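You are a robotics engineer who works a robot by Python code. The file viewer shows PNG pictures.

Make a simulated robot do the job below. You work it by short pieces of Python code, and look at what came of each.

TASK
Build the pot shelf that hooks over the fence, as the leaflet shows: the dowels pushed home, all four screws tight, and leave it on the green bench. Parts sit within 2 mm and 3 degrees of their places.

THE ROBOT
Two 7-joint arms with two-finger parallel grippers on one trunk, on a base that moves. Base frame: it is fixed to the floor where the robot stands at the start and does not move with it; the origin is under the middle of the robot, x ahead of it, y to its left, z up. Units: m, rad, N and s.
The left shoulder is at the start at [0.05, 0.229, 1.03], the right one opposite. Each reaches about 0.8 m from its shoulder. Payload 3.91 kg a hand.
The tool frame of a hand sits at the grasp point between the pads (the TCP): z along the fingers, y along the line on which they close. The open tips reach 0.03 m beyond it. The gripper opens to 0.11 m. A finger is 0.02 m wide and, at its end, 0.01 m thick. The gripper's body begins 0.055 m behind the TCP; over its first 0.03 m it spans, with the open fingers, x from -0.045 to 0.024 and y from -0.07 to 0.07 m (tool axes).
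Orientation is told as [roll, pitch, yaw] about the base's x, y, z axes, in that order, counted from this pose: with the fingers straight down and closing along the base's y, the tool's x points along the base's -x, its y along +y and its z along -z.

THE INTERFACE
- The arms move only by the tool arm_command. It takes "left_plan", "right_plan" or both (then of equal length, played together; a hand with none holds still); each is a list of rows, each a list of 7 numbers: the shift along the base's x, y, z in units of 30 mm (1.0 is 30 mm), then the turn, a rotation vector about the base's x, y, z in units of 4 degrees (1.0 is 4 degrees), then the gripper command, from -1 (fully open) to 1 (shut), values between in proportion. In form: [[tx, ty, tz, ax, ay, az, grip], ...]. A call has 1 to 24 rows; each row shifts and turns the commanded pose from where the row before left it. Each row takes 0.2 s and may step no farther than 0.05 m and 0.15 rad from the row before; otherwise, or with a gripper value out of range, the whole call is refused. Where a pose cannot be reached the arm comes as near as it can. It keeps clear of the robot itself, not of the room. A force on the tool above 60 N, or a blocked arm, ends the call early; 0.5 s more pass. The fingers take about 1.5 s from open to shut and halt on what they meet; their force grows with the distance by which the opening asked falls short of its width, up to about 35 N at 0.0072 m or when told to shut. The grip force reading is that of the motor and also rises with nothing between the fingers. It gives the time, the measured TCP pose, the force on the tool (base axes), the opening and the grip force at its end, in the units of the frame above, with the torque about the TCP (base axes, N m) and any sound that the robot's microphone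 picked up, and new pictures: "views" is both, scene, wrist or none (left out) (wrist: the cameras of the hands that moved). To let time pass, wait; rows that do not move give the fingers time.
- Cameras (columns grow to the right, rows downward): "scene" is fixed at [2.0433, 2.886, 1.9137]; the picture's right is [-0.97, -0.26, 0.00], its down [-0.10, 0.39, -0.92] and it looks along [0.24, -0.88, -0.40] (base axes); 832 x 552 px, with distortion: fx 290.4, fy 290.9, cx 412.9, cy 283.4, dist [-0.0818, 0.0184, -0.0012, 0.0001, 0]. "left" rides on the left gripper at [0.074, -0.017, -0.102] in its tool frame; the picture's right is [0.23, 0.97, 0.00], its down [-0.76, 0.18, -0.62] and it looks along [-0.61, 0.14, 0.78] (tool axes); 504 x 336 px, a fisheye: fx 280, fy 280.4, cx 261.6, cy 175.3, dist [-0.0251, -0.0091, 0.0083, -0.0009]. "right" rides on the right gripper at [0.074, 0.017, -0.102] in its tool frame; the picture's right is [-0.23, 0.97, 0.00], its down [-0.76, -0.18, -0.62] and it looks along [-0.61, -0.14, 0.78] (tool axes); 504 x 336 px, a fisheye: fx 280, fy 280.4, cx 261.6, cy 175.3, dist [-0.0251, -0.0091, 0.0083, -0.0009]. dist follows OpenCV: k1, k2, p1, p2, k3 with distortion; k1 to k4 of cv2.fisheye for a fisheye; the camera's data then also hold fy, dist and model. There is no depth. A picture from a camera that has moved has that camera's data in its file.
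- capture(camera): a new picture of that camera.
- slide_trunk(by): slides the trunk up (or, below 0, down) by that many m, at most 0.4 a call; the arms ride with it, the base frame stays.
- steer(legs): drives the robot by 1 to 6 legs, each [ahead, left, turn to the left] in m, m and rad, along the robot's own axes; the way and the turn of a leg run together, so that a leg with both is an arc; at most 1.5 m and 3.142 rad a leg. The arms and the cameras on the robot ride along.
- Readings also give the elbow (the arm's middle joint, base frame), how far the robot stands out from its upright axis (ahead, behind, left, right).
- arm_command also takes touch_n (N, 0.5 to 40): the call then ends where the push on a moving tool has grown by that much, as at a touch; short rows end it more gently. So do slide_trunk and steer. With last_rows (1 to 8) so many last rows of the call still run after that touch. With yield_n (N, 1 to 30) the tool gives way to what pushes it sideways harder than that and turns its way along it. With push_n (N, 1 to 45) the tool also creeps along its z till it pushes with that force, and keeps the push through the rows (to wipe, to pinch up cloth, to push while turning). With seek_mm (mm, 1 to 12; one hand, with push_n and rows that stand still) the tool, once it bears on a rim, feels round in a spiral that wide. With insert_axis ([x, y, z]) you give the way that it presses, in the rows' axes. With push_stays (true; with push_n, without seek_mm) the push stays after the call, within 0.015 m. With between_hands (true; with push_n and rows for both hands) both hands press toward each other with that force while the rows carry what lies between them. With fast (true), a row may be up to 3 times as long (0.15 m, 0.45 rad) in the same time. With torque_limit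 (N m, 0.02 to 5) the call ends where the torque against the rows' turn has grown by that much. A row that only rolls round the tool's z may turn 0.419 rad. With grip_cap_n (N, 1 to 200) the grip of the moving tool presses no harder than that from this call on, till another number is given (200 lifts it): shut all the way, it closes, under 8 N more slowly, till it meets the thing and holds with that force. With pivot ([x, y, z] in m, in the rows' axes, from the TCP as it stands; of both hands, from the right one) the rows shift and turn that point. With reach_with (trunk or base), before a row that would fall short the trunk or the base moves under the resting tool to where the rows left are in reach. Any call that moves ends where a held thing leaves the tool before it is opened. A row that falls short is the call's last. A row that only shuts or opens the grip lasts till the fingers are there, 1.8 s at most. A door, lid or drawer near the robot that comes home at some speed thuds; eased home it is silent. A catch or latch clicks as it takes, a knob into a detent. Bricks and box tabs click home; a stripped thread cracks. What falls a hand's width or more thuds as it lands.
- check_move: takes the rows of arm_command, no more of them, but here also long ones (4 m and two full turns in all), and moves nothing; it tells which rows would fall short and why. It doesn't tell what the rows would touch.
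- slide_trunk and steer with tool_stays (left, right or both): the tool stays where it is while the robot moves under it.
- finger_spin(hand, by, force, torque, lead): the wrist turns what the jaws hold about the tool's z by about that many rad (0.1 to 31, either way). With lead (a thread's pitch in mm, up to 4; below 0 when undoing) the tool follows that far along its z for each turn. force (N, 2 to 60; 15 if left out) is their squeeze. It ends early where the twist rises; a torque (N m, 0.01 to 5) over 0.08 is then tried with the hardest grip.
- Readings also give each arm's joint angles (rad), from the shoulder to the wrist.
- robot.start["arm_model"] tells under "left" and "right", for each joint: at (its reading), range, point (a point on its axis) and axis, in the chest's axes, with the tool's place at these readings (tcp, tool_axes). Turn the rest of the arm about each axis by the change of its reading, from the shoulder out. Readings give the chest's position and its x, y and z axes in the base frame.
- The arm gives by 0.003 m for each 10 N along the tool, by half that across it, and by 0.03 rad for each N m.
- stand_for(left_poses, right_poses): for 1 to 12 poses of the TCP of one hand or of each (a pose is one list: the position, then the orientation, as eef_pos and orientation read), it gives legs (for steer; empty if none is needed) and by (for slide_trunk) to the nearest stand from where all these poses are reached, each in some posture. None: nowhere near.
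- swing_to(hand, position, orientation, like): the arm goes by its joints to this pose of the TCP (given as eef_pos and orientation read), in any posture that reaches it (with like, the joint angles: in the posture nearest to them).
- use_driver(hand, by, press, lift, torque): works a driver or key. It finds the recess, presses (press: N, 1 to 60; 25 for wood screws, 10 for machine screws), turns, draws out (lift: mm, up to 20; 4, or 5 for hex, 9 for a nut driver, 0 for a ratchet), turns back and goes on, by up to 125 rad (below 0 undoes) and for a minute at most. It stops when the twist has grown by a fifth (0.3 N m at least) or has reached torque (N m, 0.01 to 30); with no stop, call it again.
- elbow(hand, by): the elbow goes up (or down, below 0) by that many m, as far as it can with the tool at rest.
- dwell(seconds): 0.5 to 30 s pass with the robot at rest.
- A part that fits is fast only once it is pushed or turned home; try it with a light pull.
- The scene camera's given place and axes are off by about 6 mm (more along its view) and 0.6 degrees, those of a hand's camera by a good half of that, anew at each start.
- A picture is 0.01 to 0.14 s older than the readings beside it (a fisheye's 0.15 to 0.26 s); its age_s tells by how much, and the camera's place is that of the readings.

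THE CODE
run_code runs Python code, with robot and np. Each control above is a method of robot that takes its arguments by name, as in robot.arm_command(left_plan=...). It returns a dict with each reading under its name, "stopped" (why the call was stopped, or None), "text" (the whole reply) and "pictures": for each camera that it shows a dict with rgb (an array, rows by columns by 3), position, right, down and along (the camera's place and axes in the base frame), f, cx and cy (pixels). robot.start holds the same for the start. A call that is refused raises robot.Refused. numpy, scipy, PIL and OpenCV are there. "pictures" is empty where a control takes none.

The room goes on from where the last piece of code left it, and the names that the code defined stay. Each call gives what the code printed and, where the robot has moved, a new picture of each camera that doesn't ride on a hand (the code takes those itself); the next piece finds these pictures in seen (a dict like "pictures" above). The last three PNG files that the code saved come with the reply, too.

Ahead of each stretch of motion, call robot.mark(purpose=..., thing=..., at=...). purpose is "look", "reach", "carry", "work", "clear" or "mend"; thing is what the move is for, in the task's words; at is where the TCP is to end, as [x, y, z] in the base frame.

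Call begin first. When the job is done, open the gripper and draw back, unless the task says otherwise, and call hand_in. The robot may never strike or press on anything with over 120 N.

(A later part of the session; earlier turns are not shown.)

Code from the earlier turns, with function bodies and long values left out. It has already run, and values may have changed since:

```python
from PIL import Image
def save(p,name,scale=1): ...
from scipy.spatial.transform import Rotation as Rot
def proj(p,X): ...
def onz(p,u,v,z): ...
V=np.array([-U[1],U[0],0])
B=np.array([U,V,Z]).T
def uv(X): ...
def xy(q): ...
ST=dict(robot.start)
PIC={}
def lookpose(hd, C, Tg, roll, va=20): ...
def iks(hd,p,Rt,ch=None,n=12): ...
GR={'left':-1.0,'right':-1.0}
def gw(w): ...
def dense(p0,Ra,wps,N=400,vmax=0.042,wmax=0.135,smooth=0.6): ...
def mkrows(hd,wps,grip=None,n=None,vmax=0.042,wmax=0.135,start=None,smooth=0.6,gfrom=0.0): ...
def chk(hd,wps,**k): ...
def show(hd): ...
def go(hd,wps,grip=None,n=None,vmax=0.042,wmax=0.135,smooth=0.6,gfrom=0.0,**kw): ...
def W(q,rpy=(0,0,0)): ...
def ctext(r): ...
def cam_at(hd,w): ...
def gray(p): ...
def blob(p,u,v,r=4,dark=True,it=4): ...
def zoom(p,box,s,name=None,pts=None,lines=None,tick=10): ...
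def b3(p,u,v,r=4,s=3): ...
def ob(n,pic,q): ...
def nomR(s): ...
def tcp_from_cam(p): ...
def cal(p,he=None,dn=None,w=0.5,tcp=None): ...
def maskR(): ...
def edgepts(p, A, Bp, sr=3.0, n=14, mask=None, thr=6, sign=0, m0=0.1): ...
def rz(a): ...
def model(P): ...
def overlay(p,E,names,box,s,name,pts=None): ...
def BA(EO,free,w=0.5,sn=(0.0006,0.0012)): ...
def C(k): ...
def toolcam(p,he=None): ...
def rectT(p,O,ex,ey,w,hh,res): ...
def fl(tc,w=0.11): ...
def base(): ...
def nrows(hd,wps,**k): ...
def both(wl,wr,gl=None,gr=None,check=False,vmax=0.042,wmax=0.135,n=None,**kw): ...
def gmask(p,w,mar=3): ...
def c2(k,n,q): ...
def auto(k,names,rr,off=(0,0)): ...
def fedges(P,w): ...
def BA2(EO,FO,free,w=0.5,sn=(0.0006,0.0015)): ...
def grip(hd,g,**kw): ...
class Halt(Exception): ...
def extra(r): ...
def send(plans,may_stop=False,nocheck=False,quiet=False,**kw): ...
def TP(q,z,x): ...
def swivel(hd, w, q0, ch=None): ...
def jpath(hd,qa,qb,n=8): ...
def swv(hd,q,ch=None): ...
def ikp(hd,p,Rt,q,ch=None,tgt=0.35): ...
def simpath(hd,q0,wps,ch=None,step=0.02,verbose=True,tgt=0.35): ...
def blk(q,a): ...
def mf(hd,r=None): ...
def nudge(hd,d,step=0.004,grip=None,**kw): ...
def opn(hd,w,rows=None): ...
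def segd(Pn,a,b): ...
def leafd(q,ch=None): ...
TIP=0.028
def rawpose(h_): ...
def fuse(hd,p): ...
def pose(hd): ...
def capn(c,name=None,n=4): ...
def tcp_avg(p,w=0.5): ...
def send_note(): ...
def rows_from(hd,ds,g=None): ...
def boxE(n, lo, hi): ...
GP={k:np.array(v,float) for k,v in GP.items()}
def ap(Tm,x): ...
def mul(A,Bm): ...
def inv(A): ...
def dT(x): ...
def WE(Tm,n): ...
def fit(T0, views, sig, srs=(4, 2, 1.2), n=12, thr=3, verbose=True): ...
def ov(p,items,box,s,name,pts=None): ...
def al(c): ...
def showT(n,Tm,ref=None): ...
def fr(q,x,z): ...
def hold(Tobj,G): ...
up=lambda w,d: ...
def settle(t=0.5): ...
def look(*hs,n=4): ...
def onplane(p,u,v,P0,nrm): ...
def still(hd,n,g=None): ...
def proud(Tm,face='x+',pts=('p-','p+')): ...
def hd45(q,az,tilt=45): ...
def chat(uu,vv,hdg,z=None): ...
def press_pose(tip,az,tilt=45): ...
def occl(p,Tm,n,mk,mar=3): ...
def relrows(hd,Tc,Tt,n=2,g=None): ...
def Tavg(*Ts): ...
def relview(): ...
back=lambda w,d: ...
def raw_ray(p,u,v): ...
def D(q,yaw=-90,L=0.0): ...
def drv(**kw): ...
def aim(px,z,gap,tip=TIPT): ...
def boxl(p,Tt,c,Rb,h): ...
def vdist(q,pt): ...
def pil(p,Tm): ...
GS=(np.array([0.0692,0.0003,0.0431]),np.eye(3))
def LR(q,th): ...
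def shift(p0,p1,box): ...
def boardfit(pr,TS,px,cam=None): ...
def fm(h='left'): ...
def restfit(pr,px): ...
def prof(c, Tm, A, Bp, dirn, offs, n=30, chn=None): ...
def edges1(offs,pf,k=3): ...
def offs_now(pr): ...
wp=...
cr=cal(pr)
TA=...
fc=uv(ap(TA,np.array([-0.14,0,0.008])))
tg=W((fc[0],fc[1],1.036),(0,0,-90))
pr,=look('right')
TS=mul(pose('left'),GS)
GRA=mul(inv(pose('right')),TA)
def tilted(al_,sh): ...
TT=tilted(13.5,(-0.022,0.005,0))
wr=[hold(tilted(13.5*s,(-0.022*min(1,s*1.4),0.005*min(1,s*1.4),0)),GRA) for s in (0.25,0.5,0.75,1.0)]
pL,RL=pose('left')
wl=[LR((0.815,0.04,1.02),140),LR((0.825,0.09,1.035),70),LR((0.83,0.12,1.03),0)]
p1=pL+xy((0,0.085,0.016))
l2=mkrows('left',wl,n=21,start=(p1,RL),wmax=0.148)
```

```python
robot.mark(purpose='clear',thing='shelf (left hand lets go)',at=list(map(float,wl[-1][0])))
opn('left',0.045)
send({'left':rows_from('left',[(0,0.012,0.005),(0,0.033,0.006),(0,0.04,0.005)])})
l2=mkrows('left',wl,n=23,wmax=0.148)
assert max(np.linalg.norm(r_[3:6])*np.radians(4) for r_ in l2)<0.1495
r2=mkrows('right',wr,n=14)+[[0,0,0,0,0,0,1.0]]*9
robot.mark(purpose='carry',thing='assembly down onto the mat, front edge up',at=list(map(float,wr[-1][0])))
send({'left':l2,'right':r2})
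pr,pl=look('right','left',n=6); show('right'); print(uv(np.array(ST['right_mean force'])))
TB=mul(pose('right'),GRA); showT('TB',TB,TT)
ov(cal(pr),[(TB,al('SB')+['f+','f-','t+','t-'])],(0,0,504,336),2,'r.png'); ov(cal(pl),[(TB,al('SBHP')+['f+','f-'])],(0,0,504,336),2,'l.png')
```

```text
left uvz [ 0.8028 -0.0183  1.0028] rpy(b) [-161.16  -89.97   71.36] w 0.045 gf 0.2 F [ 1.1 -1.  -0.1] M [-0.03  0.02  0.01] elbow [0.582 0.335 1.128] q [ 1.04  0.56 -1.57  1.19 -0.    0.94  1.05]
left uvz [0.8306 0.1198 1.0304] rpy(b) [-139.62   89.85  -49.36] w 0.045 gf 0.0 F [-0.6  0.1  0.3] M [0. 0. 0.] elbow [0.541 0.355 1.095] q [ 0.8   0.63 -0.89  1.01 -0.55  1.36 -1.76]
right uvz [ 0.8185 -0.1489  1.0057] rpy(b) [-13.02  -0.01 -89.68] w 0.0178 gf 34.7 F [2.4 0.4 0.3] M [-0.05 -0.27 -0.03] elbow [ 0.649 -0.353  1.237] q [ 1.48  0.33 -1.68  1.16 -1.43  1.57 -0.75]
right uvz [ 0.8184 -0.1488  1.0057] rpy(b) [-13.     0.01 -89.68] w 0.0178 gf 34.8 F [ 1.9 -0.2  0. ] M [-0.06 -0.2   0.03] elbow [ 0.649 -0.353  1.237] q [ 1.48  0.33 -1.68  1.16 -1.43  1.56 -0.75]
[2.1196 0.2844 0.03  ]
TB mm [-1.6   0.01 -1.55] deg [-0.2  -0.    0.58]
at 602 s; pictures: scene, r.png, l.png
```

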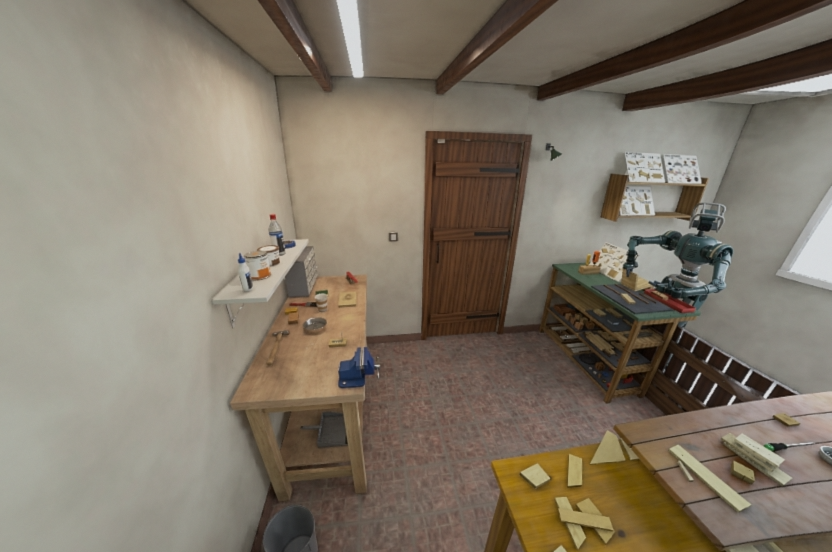

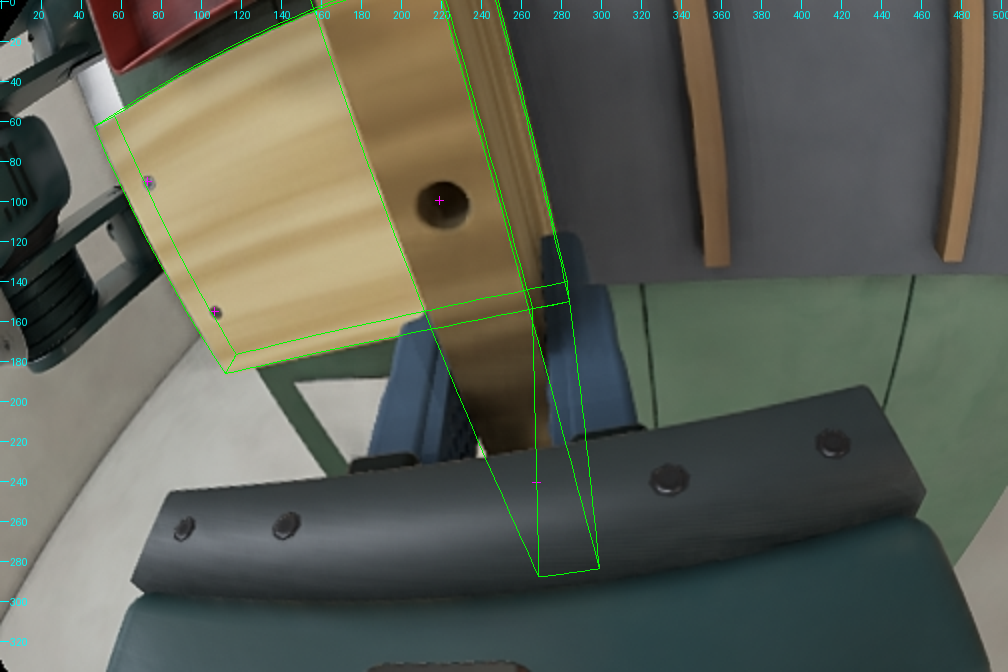

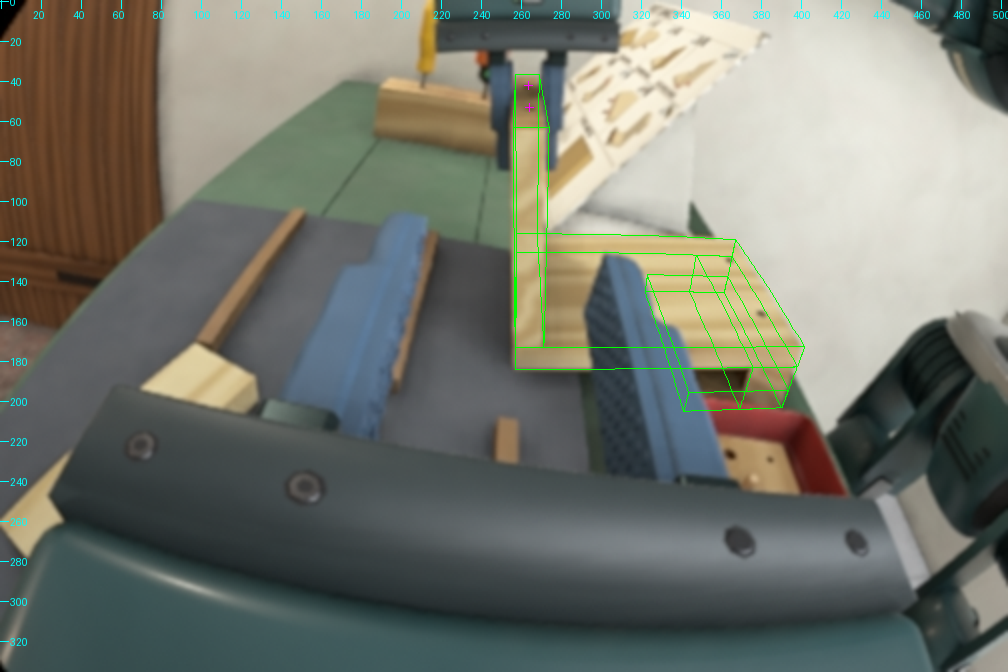

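```python
p,Rm=pose('right')
robot.mark(purpose='clear',thing='shelf',at=list(map(float,p-Rm[:,2]*0.07)))
opn('right',0.034)
go('right',[back((p,Rm),0.07)],vmax=0.03)
pr,pl=look('right','left',n=8); cr=cal(pr); cl=cal(pl)
ov(cr,[(TB,al('SB')+['f+','f-','t+','t-'])],(0,0,504,336),2,'r.png'); ov(cr,[(TB,['f+','f-'])],(200,20,330,200),6,'a.png')
```

```text
right uvz [ 0.835  -0.1484  1.0745] rpy(b) [-13.     0.05 -89.72] w 0.0338 gf 0.1 F [ 0.4 -0.5 -0.5] M [0. 0. 0.] elbow [ 0.651 -0.344  1.272] q [ 1.59  0.31 -1.63  1.09 -1.37  1.69 -0.78]
  err mm [0.9 0.2 0.5] deg [ 0.04 -0.   -0.04]
at 605 s; pictures: scene, r.png, a.png
```

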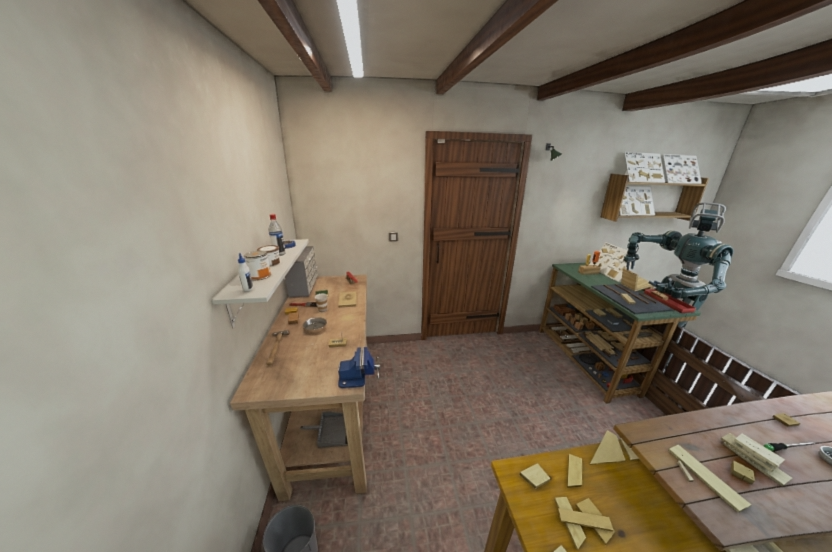

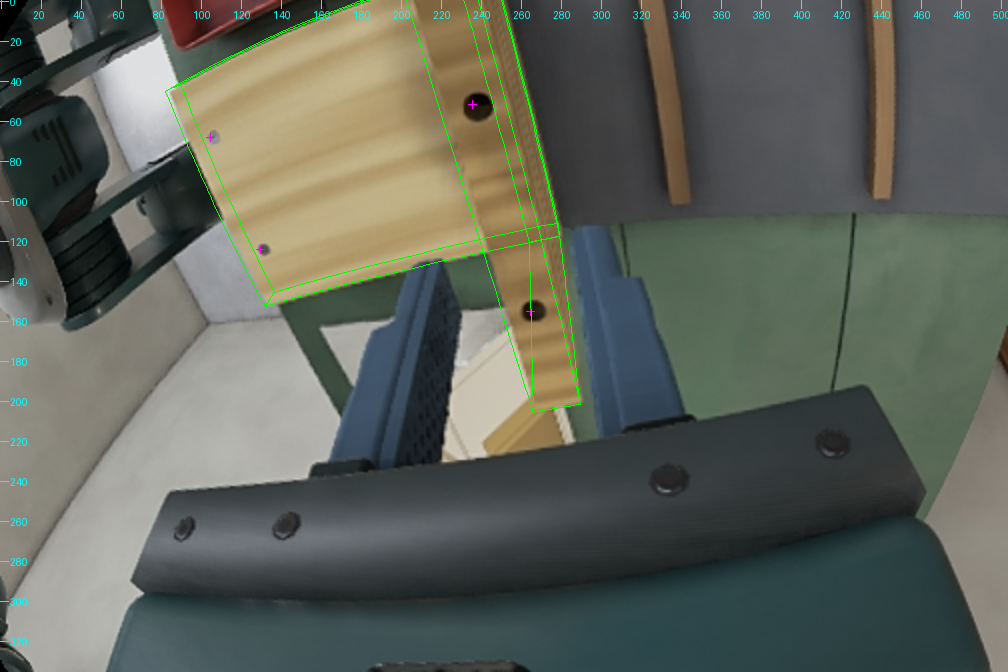

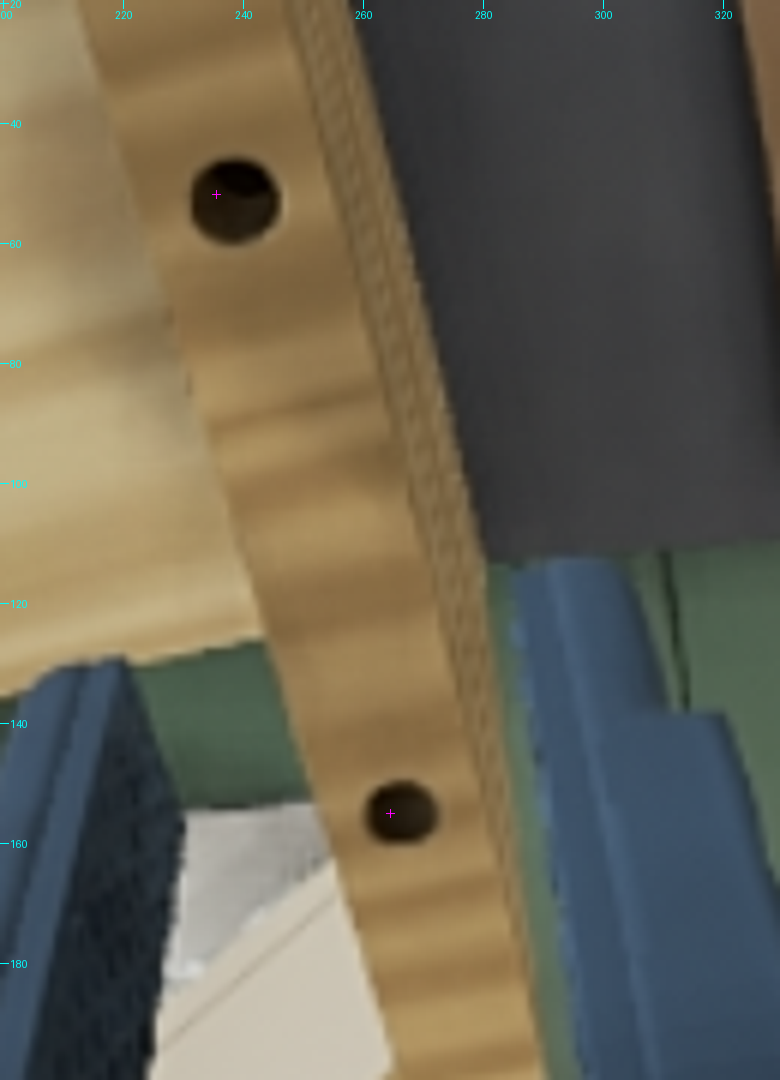

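```python
TA2=fit(TB,[(cr,['Sx-y-','Sx-z+','Bx-y-','Bx-z+','Bx-z-'],{'f-':(238.7,52.9),'f+':(266.4,154.8)},None)],[.002,.002,.002,.008,.005,.008]); showT('TA2',TA2)
print('tilt',np.degrees(np.arcsin(-(B.T@TA2[1])[0,0])), [uv(ap(TA2,GP[k])).round(4) for k in('f-','f+')])
cand=[k for k in PIC if k.startswith('R') and 'fused' in PIC[k] and abs(uv(PIC[k]['fused'][0])[1]-0.07)<0.01]; print(cand)
c=cal(PIC[cand[-1]]); print([uv(onz(c,*q,0.909)).round(4) for q in [(265,38.3),(293.5,46.3)]])
D2=np.array([0.6705,0.0422]); D3=np.array([0.670,0.072])
wp=[W((0.76,-0.06,1.085),(-6,0,-90)),W((0.68,0.03,1.02),(0,0,-90)),W((D2[0],D2[1],0.955),(0,0,-90))]
robot.mark(purpose='reach',thing='first front dowel',at=list(map(float,xy((D2[0],D2[1],0.9265)))))
go('right',wp,grip=gw(0.022),vmax=0.036)
pr,=look('right',n=6); cr=cal(pr)
zoom(pr,(190,40,330,200),6,'a.png',pts=[proj(cr,xy((*D2,0.909)))[0],proj(cr,xy((*D3,0.909)))[0]])
```

```text
fit d mm [2.09 0.94 1.64] deg [ 0.13 -0.1  -0.07] sd [0.36 0.25 0.32] [0.12 0.11 0.09] {(0, 'f-'): (0.01, -0.04), (0, 'f+'): (0.12, 0.04), (0, 'Sx-y-'): (0.09, 0.47, 9), (0, 'Sx-z+'): (0.02, 0.27, 12), (0, 'Bx-y-'): (0.02, 0.13, 12), (0, 'Bx-z+'): (-0.1, 0.35, 9), (0, 'Bx-z-'): (0.03, 0.09, 8)}
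TA2 at [ 0.7921 -0.1413  0.8895] axes [[-0.2259, -0.0031, -0.9741], [0.9741, 0.0053, -0.2259], [0.0059, -1.0, 0.0019]]
tilt 13.057362167463673 [array([ 0.8236, -0.1058,  1.0258]), array([ 0.824 , -0.1758,  1.0259])]
['R181', 'R182']
[array([0.6694, 0.0705, 0.909 ]), array([0.6691, 0.0409, 0.909 ])]
right uvz [0.6704 0.0432 0.9534] rpy(b) [ -0.22  -0.09 -90.13] w 0.0216 gf 0.1 F [-0.3 -0.6 -0.9] M [ 0.01 -0.01  0.02] elbow [ 0.656 -0.248  1.218] q [ 1.42 -0.02 -1.8   1.52 -1.71  1.34  0.02]
  err mm [-0.1  1.  -1.6] deg [-0.09  0.22 -0.13]
at 607 s; pictures: scene, a.png
```

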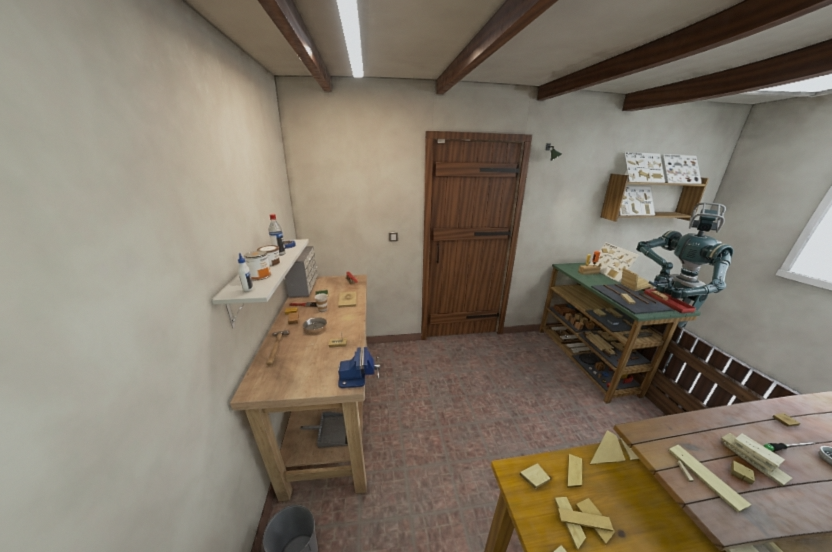

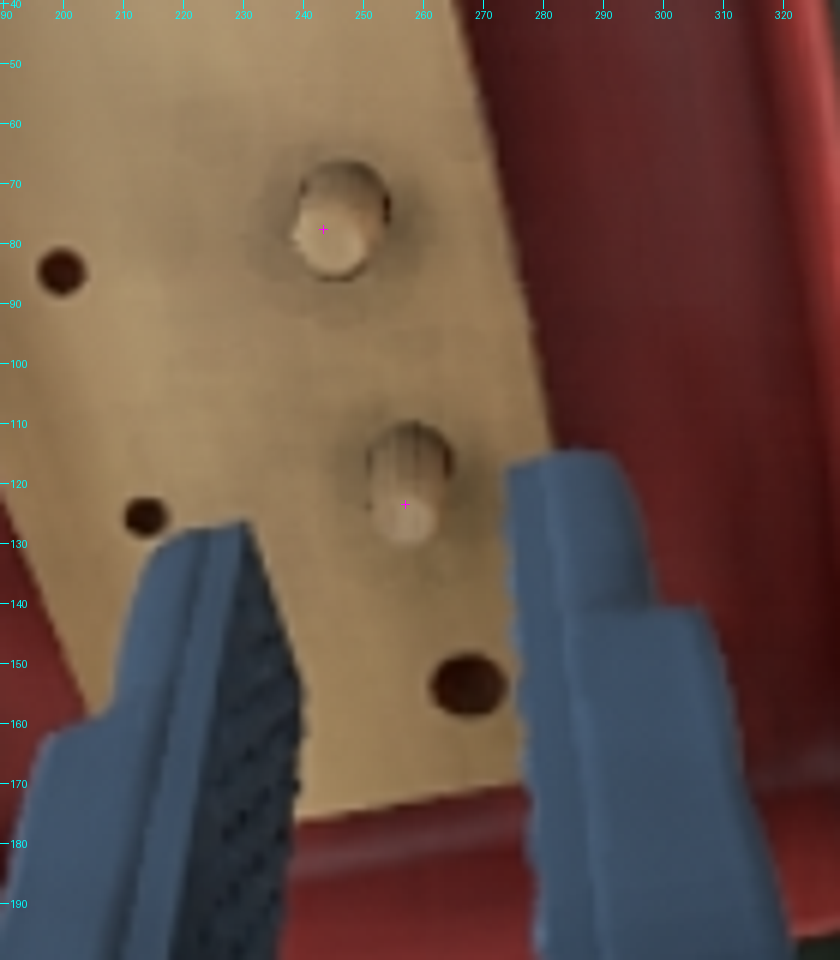

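```python
t2=uv(onz(cr,256.9,126.3,0.909)); b2=uv(onz(cr,257.8,116.3,0.8948)); t3=uv(onz(cr,245,80.3,0.909)); b3_=uv(onz(cr,246.8,73.3,0.8948))
print(t2.round(4),b2.round(4),t3.round(4),b3_.round(4))
D2=(0.6*t2+0.4*b2)[:2]; D3=(0.6*t3+0.4*b3_)[:2]
go('right',[W((D2[0],D2[1],0.9265),(0,0,-90))],vmax=0.015)
grip('right',1.0)
pg,=look('right',n=6); show('right')
zoom(pg,(215,90,295,190),9,'a.png',tick=5)
```

```text
[0.6699 0.0404 0.909 ] [0.6702 0.0401 0.8948] [0.6705 0.0703 0.909 ] [0.6707 0.07   0.8948]
right uvz [0.6684 0.0396 0.9267] rpy(b) [ -0.2   -0.08 -90.13] w 0.0216 gf 0.0 F [0.2 0.  0.2] M [-0.05 -0.03  0.  ] elbow [ 0.649 -0.248  1.202] q [ 1.37 -0.02 -1.84  1.5  -1.75  1.3   0.01]
  err mm [-1.6 -0.6  0.2] deg [-0.08  0.2  -0.13]
right uvz [0.669  0.0398 0.9273] rpy(b) [  0.38  -0.12 -90.14] w 0.0061 gf 34.8 F [-0.1  0.1  0.6] M [-0.   -0.03 -0.01] elbow [ 0.656 -0.248  1.202] q [ 1.38 -0.02 -1.84  1.51 -1.76  1.3   0.02]
right uvz [0.669  0.0399 0.9273] rpy(b) [  0.38  -0.12 -90.14] w 0.0061 gf 35.3 F [ 0.5 -0.   1.1] M [ 0.02 -0.01  0.  ] elbow [ 0.656 -0.248  1.202] q [ 1.38 -0.02 -1.84  1.51 -1.76  1.3   0.02]
at 610 s; pictures: scene, a.png
```

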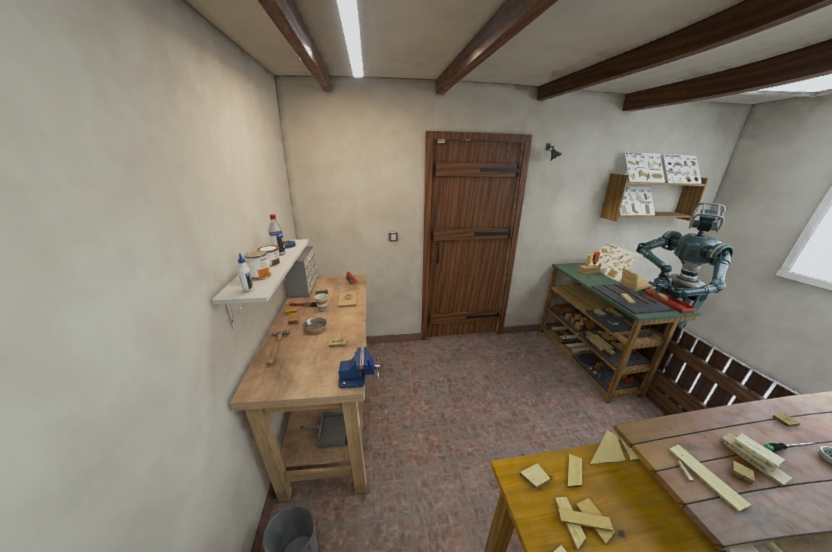

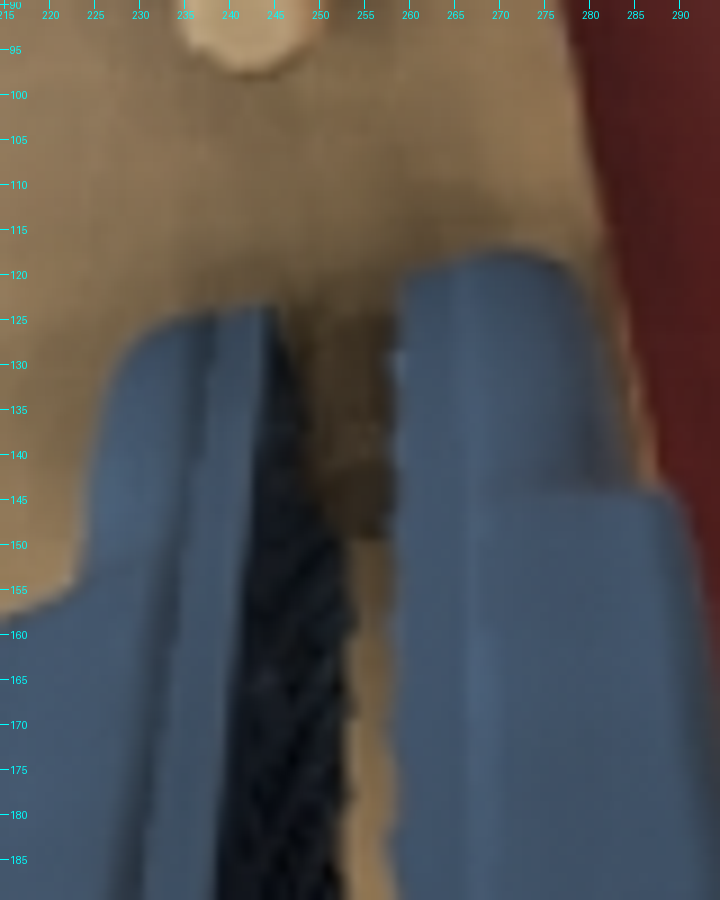

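```python
RT=np.array([[0,0,-1],[0,1,0],[1,0,0.]]).T
def over(Tm,k,dist,dx=0.0):
    Rm=Tm[1]@RT; return (ap(Tm,GP[k])-Rm[:,2]*dist-Rm[:,0]*dx,Rm)
DT=0.0483
h=over(TA2,'f+',DT+0.009,0.0004); print(uv(h[0]))
wp=[W((0.69,0.01,1.03),(-2,0,-90)),W((0.77,-0.10,1.11),(-8,0,-90)),back(h,0.02),h]
robot.mark(purpose='carry',thing='first front dowel',at=list(map(float,h[0])))
p,Rm=pose('right')
send({'right':rows_from('right',[(0,0,0.008),(0,0,0.016)])+mkrows('right',wp,vmax=0.035,start=(p+np.array([0,0,0.024]),Rm))})
pr,pl=look('right','left',n=8); cr=cal(pr); cl=cal(pl); p,Rm=pose('right')
tip=p+Rm@np.array([0.0004,0,DT])
def circ(c,X,Rm,r): 
    return proj(c,np.array([X+r*(Rm[:,0]*np.cos(a)+Rm[:,1]*np.sin(a)) for a in np.linspace(0,2*np.pi,25)]))
zoom(pr,(225,80,290,150),12,'a.png',tick=5,pts=[proj(cr,ap(TA2,GP['f+']))[0],proj(cr,tip)[0]]); zoom(pl,(235,10,295,70),12,'b.png',tick=5,pts=[proj(cl,ap(TA2,GP['f+']))[0],proj(cl,tip)[0]])
```

```text
[ 0.8369 -0.1761  1.0818]
right uvz [ 0.8374 -0.1765  1.0813] rpy(b) [-13.41   0.02 -89.36] w 0.0061 gf 35.1 F [ 0.8  0.5 -0.3] M [ 0.01 -0.02  0.  ] elbow [ 0.645 -0.367  1.274] q [ 1.6   0.36 -1.63  1.1  -1.37  1.71 -0.83]
at 614 s; pictures: scene, a.png, b.png
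```

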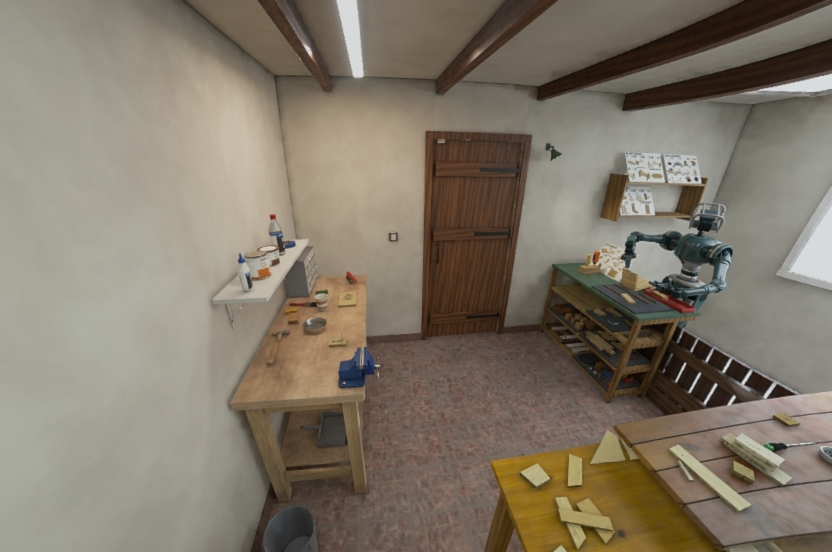

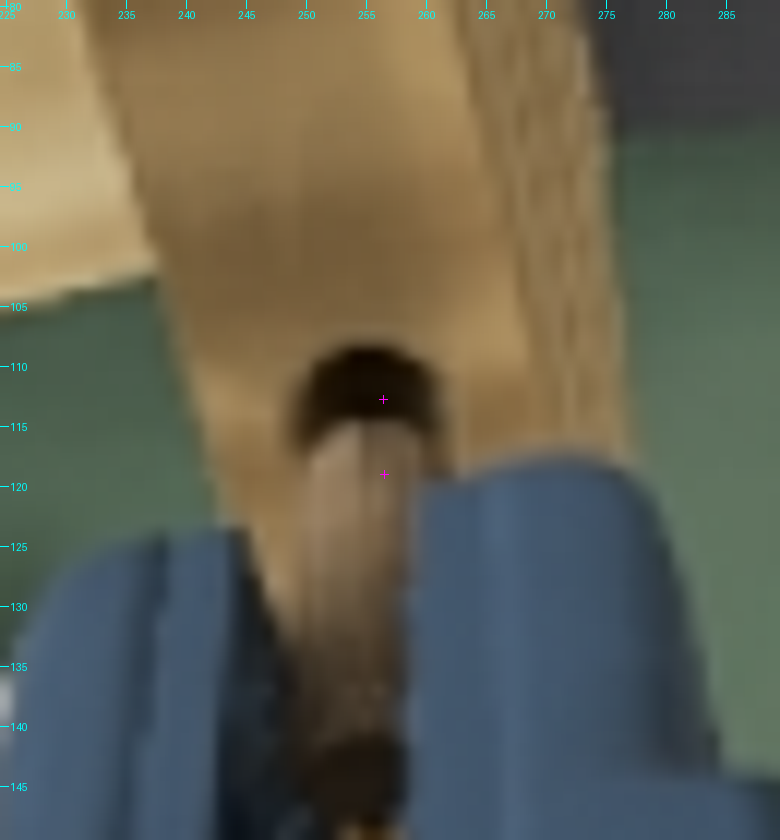

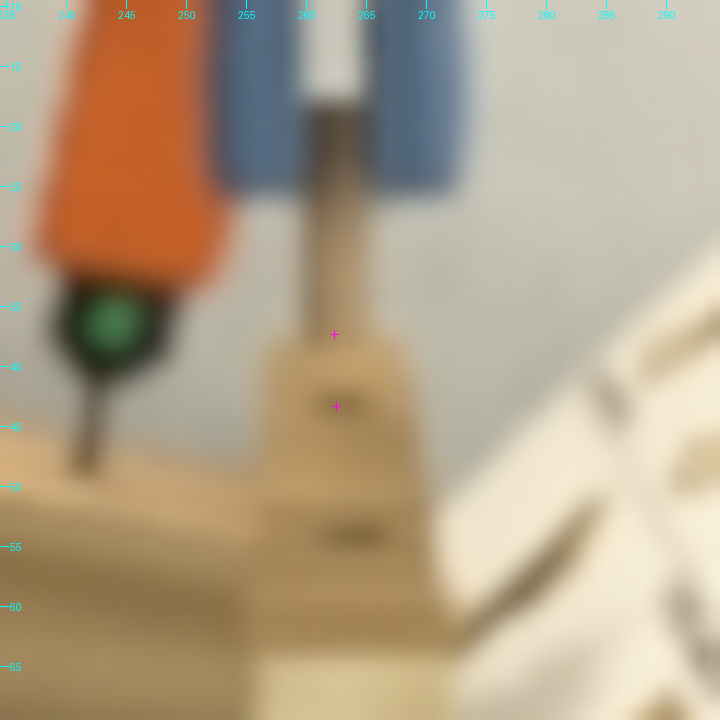

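```python
def tmove(h,ds,**kw):
    p,Rm=pose(h); return send({h:rows_from(h,[uv(Rm@np.array(d,float)) for d in ds])},**kw)
def prodpos(Tm,off,k=None):
    p,Rm=pose('right'); q=ap(inv(Tm),p+Rm@np.array(off,float)); return ((q-(GP[k] if k else 0))*1e3).round(1)
def tF(h='right'):
    p,Rm=pose(h); return (Rm.T@np.array(ST[h+'_wrist_force'])).round(1)
robot.mark(purpose='work',thing='first front dowel',at=list(map(float,over(TA2,'f+',DT-0.012)[0])))
tmove('right',[(-0.0008,-0.0002,0.003),(0,0,0.003)],quiet=True)
r=tmove('right',[(0,0,0.0015)]*14,touch_n=16,may_stop=True)
print('tip in hole mm',prodpos(TA2,(0.0004,0,DT),'f+'),'F tool',tF())
pr,pl=look('right','left',n=4)
a=zoom(pr,(225,90,290,160),10,tick=5); b=zoom(pl,(235,10,295,80),10,tick=5)
Wd=Image.new('RGB',(1250,700)); Wd.paste(a,(0,0)); Wd.paste(b,(650,0)); Wd.save('a.png')
```

```text
NOTE: stopped in row 14 (right hand): the force on the tool changed by as much as was asked; the commanded pose now lies on the row's line, as far along as the tool got ["stopped in row 14 (right hand): the force on the tool changed by as much as was asked; the commanded pose now lies on the row's line, as far along as the tool got"]
right uvz [ 0.8337 -0.1764  1.0671] rpy(b) [-13.32   0.05 -89.34] w 0.0061 gf 34.7 F [-2.2  0.8  2.2] M [0.03 0.1  0.01] elbow [ 0.649 -0.368  1.265] q [ 1.57  0.37 -1.63  1.12 -1.38  1.69 -0.82]
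tip in hole mm [ 6.  -0.1  0.2] F tool [ 0.9 -2.7 -1.6]
at 618 s; pictures: scene, a.png
```

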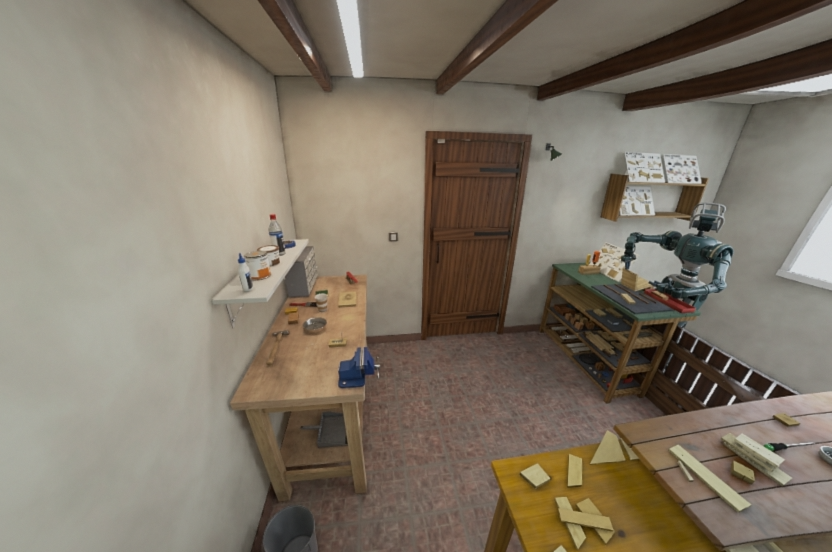

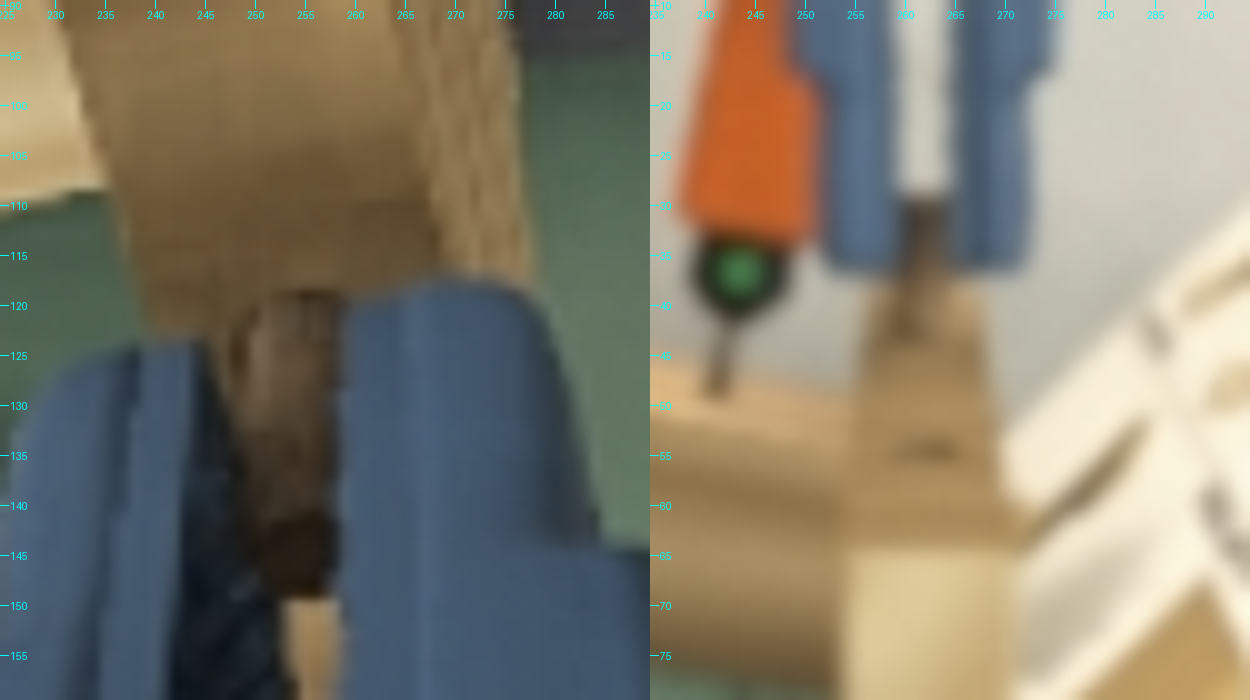

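```python
PL0=pl
opn('right',0.016)
tmove('right',[(0,0,-0.007),(0,0,-0.007)],quiet=True)
grip('right',1.0)
pr,pl=look('right','left',n=4)
print('finger tips over mouth',prodpos(TA2,(0,0,TIP),'f+'),'F tool',tF())
a=zoom(pr,(225,90,290,160),10,tick=5); b=zoom(pl,(235,10,295,80),10,tick=5)
Wd=Image.new('RGB',(1250,700)); Wd.paste(a,(0,0)); Wd.paste(b,(650,0)); Wd.save('a.png')
```

```text
right uvz [ 0.8382 -0.1768  1.0788] rpy(b) [-13.44   0.13 -89.25] w 0.0001 gf 25.1 F [ 0.7  0.  -0.3] M [ 0.05 -0.    0.02] elbow [ 0.651 -0.365  1.273] q [ 1.59  0.36 -1.62  1.1  -1.37  1.71 -0.83]
finger tips over mouth [-26.6   1.8   1. ] F tool [-0.3  0.2 -0.8]
at 621 s; pictures: scene, a.png
```

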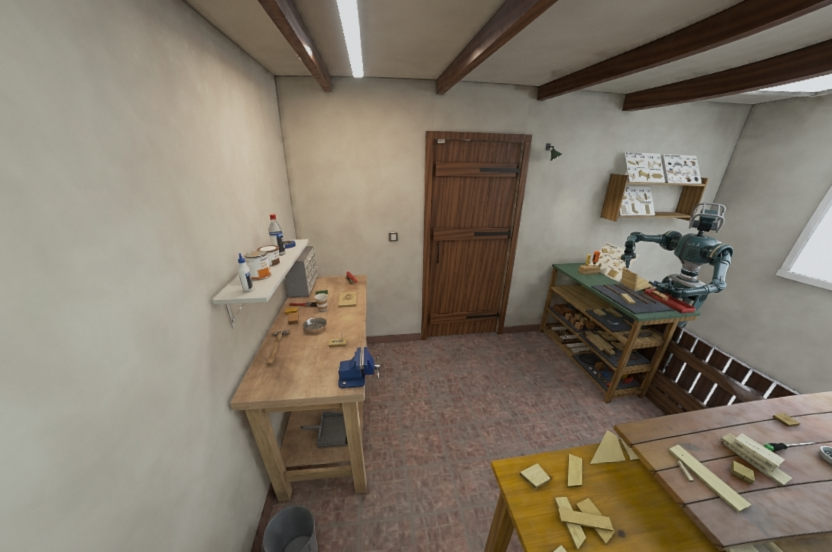

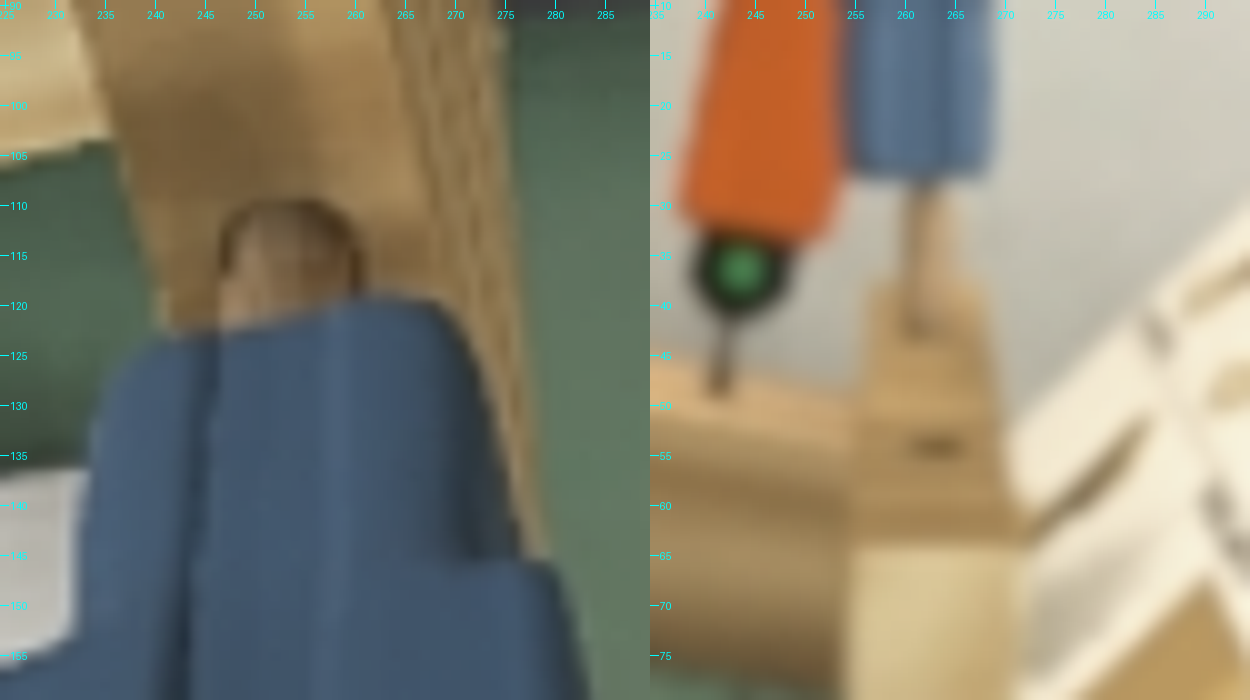

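```python
tmove('right',[(0.0005,-0.0018,0.001)],quiet=True)
r=send({'right':still('right',6)},push_n=28,may_stop=True)
print('finger tips over mouth',prodpos(TA2,(0,0,TIP),'f+'),'F tool',tF())
pl=capn('left'); save(pl,'l.png',2); show('right'); print(r['time_s'])
```

```text
right uvz [ 0.8339 -0.1763  1.074 ] rpy(b) [-12.6    0.25 -89.4 ] w 0.0001 gf 25.5 F [ 5.6 -3.  25.2] M [ 0.   -0.02  0.07] elbow [ 0.649 -0.366  1.27 ] q [ 1.58  0.38 -1.62  1.13 -1.38  1.69 -0.82]
finger tips over mouth [-21.   -0.9   0.5] F tool [ -3.   -0.1 -25.8]
right uvz [ 0.8339 -0.1763  1.074 ] rpy(b) [-12.6    0.25 -89.4 ] w 0.0001 gf 25.5 F [ 5.6 -3.  25.2] M [ 0.   -0.02  0.07] elbow [ 0.649 -0.366  1.27 ] q [ 1.58  0.38 -1.62  1.13 -1.38  1.69 -0.82]
622.6
at 623 s; pictures: scene, l.png
```

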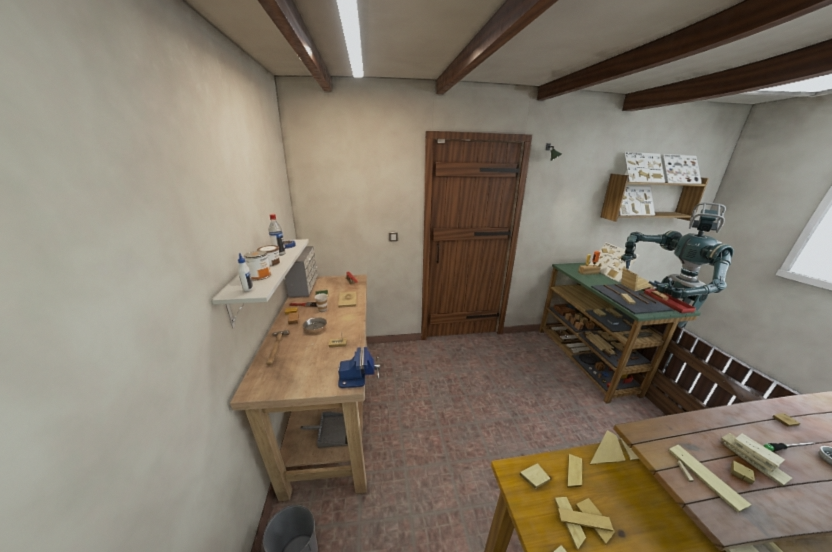

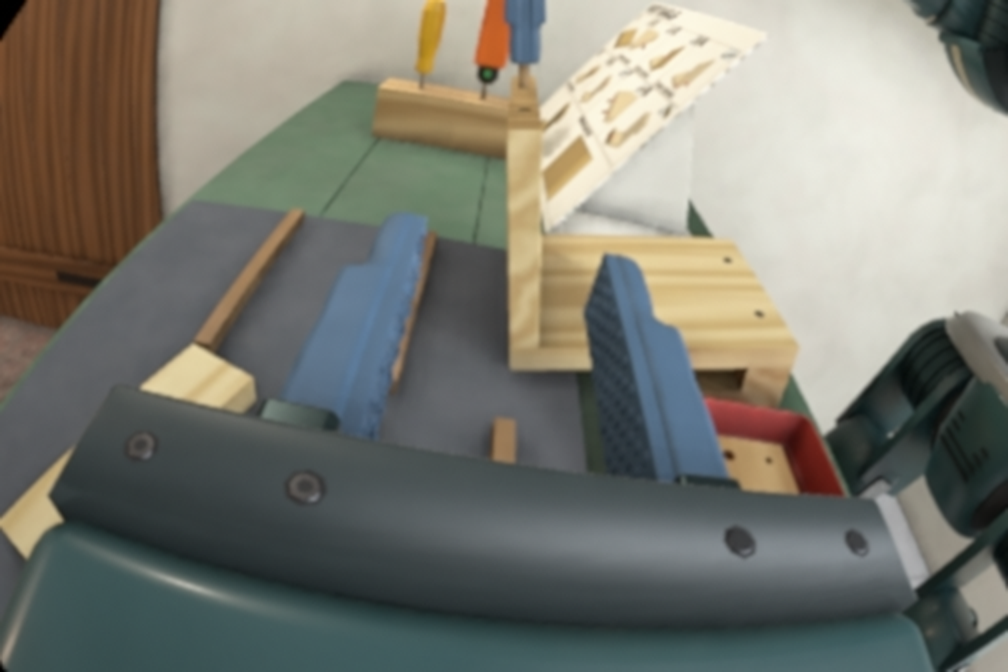

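```python
r=send({'right':still('right',16)},push_n=45,may_stop=True)
print('finger tips over mouth',prodpos(TA2,(0,0,TIP),'f+'),'F tool',tF(),r['time_s'])
pl=capn('left'); pr=capn('right')
a=zoom(pr,(225,90,290,160),10,tick=5); b=zoom(pl,(235,10,295,80),10,tick=5)
Wd=Image.new('RGB',(1250,700)); Wd.paste(a,(0,0)); Wd.paste(b,(650,0)); Wd.save('a.png')
```

```text
right uvz [ 0.8324 -0.176   1.0666] rpy(b) [-12.13   0.45 -89.47] w 0.0001 gf 25.1 F [ 8.4 -4.7 43.1] M [-0.09 -0.01  0.05] elbow [ 0.645 -0.37   1.268] q [ 1.57  0.39 -1.62  1.15 -1.4   1.67 -0.81]
finger tips over mouth [-13.5  -0.5   0.1] F tool [ -4.4  -0.8 -43.9] 626.0
at 626 s; pictures: scene, a.png
```

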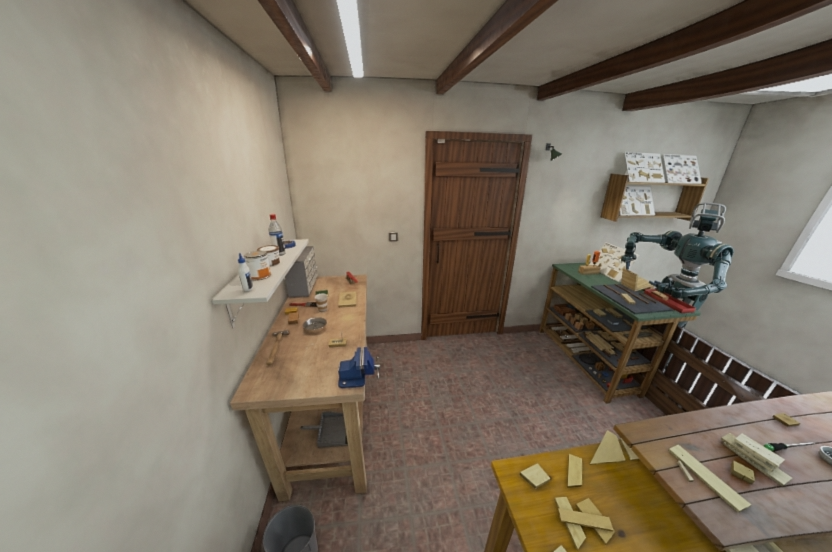

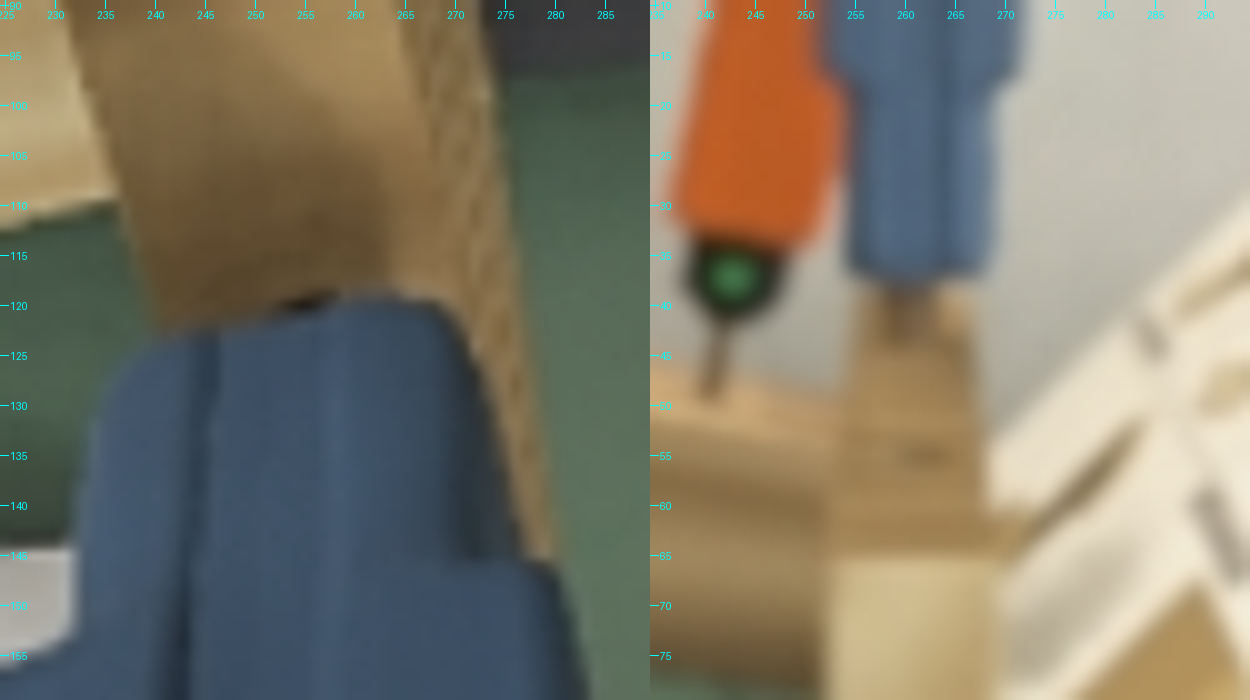

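```python
for i in range(2):
    r=tmove('right',[(0,0,0.0015),(0,0,0.0015),(0,0,0),(0,0,0)],may_stop=True,quiet=True)
    print('finger tips over mouth',prodpos(TA2,(0,0,TIP),'f+'),'F tool',tF(),r['time_s'])
    if np.linalg.norm(ST['right_wrist_force'])>52: break
```

```text
finger tips over mouth [-13.6  -0.5   0.1] F tool [ -4.2  -1.  -50. ] 626.9
finger tips over mouth [-13.5  -1.1  -0.2] F tool [ -5.   -1.1 -55.6] 627.8
at 628 s; pictures: scene
```

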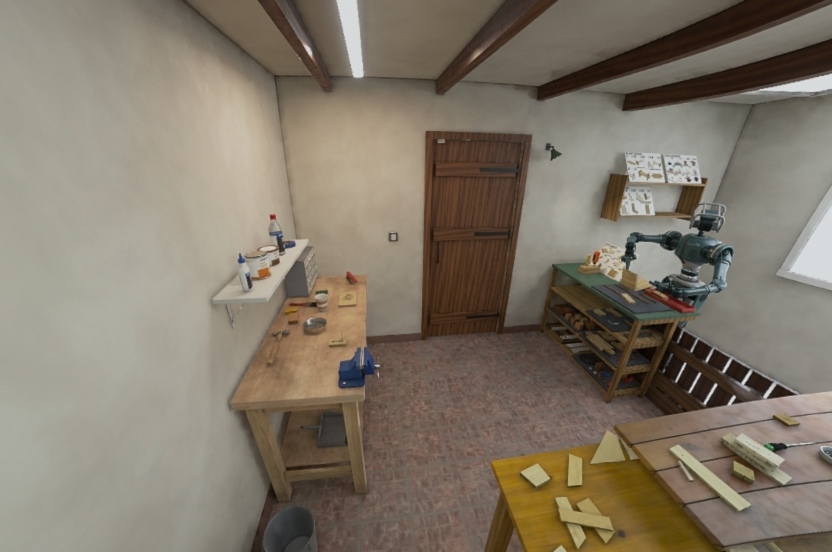

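```python
p,Rm=pose('right')
robot.mark(purpose='clear',thing='first front dowel',at=list(map(float,p-Rm[:,2]*0.03)))
r=send({'right':rows_from('right',[uv(-Rm[:,2]*d) for d in (0.012,0.02,0.02,0.012)],gw(0.022))[2:]}) if False else None
rows=rows_from('right',[uv(-Rm[:,2]*d) for d in (0.012,0.02)])+rows_from('right',[uv(-Rm[:,2]*d) for d in (0.018,0.010)],gw(0.022))
send({'right':rows})
pr,pl=look('right','left',n=8); cr=cal(pr); cl=cal(pl); print(prodpos(TA2,(0,0,TIP),'f+'))
a=zoom(pr,(225,75,290,145),10,tick=5); b=zoom(pl,(235,10,295,80),10,tick=5)
Wd=Image.new('RGB',(1250,700)); Wd.paste(a,(0,0)); Wd.paste(b,(650,0)); Wd.save('a.png'); ov(cr,[(TA2,al('SB')+['f+','f-','t+','t-'])],(0,0,504,336),2,'r.png')
```

```text
right uvz [ 0.8378 -0.1774  1.0938] rpy(b) [-13.38   0.01 -89.52] w 0.0219 gf 0.1 F [-0.9  0.4  0.1] M [0.03 0.03 0.03] elbow [ 0.646 -0.365  1.278] q [ 1.61  0.36 -1.61  1.1  -1.37  1.74 -0.83]
[-40.9  -2.    1.8]
at 630 s; pictures: scene, a.png, r.png
```

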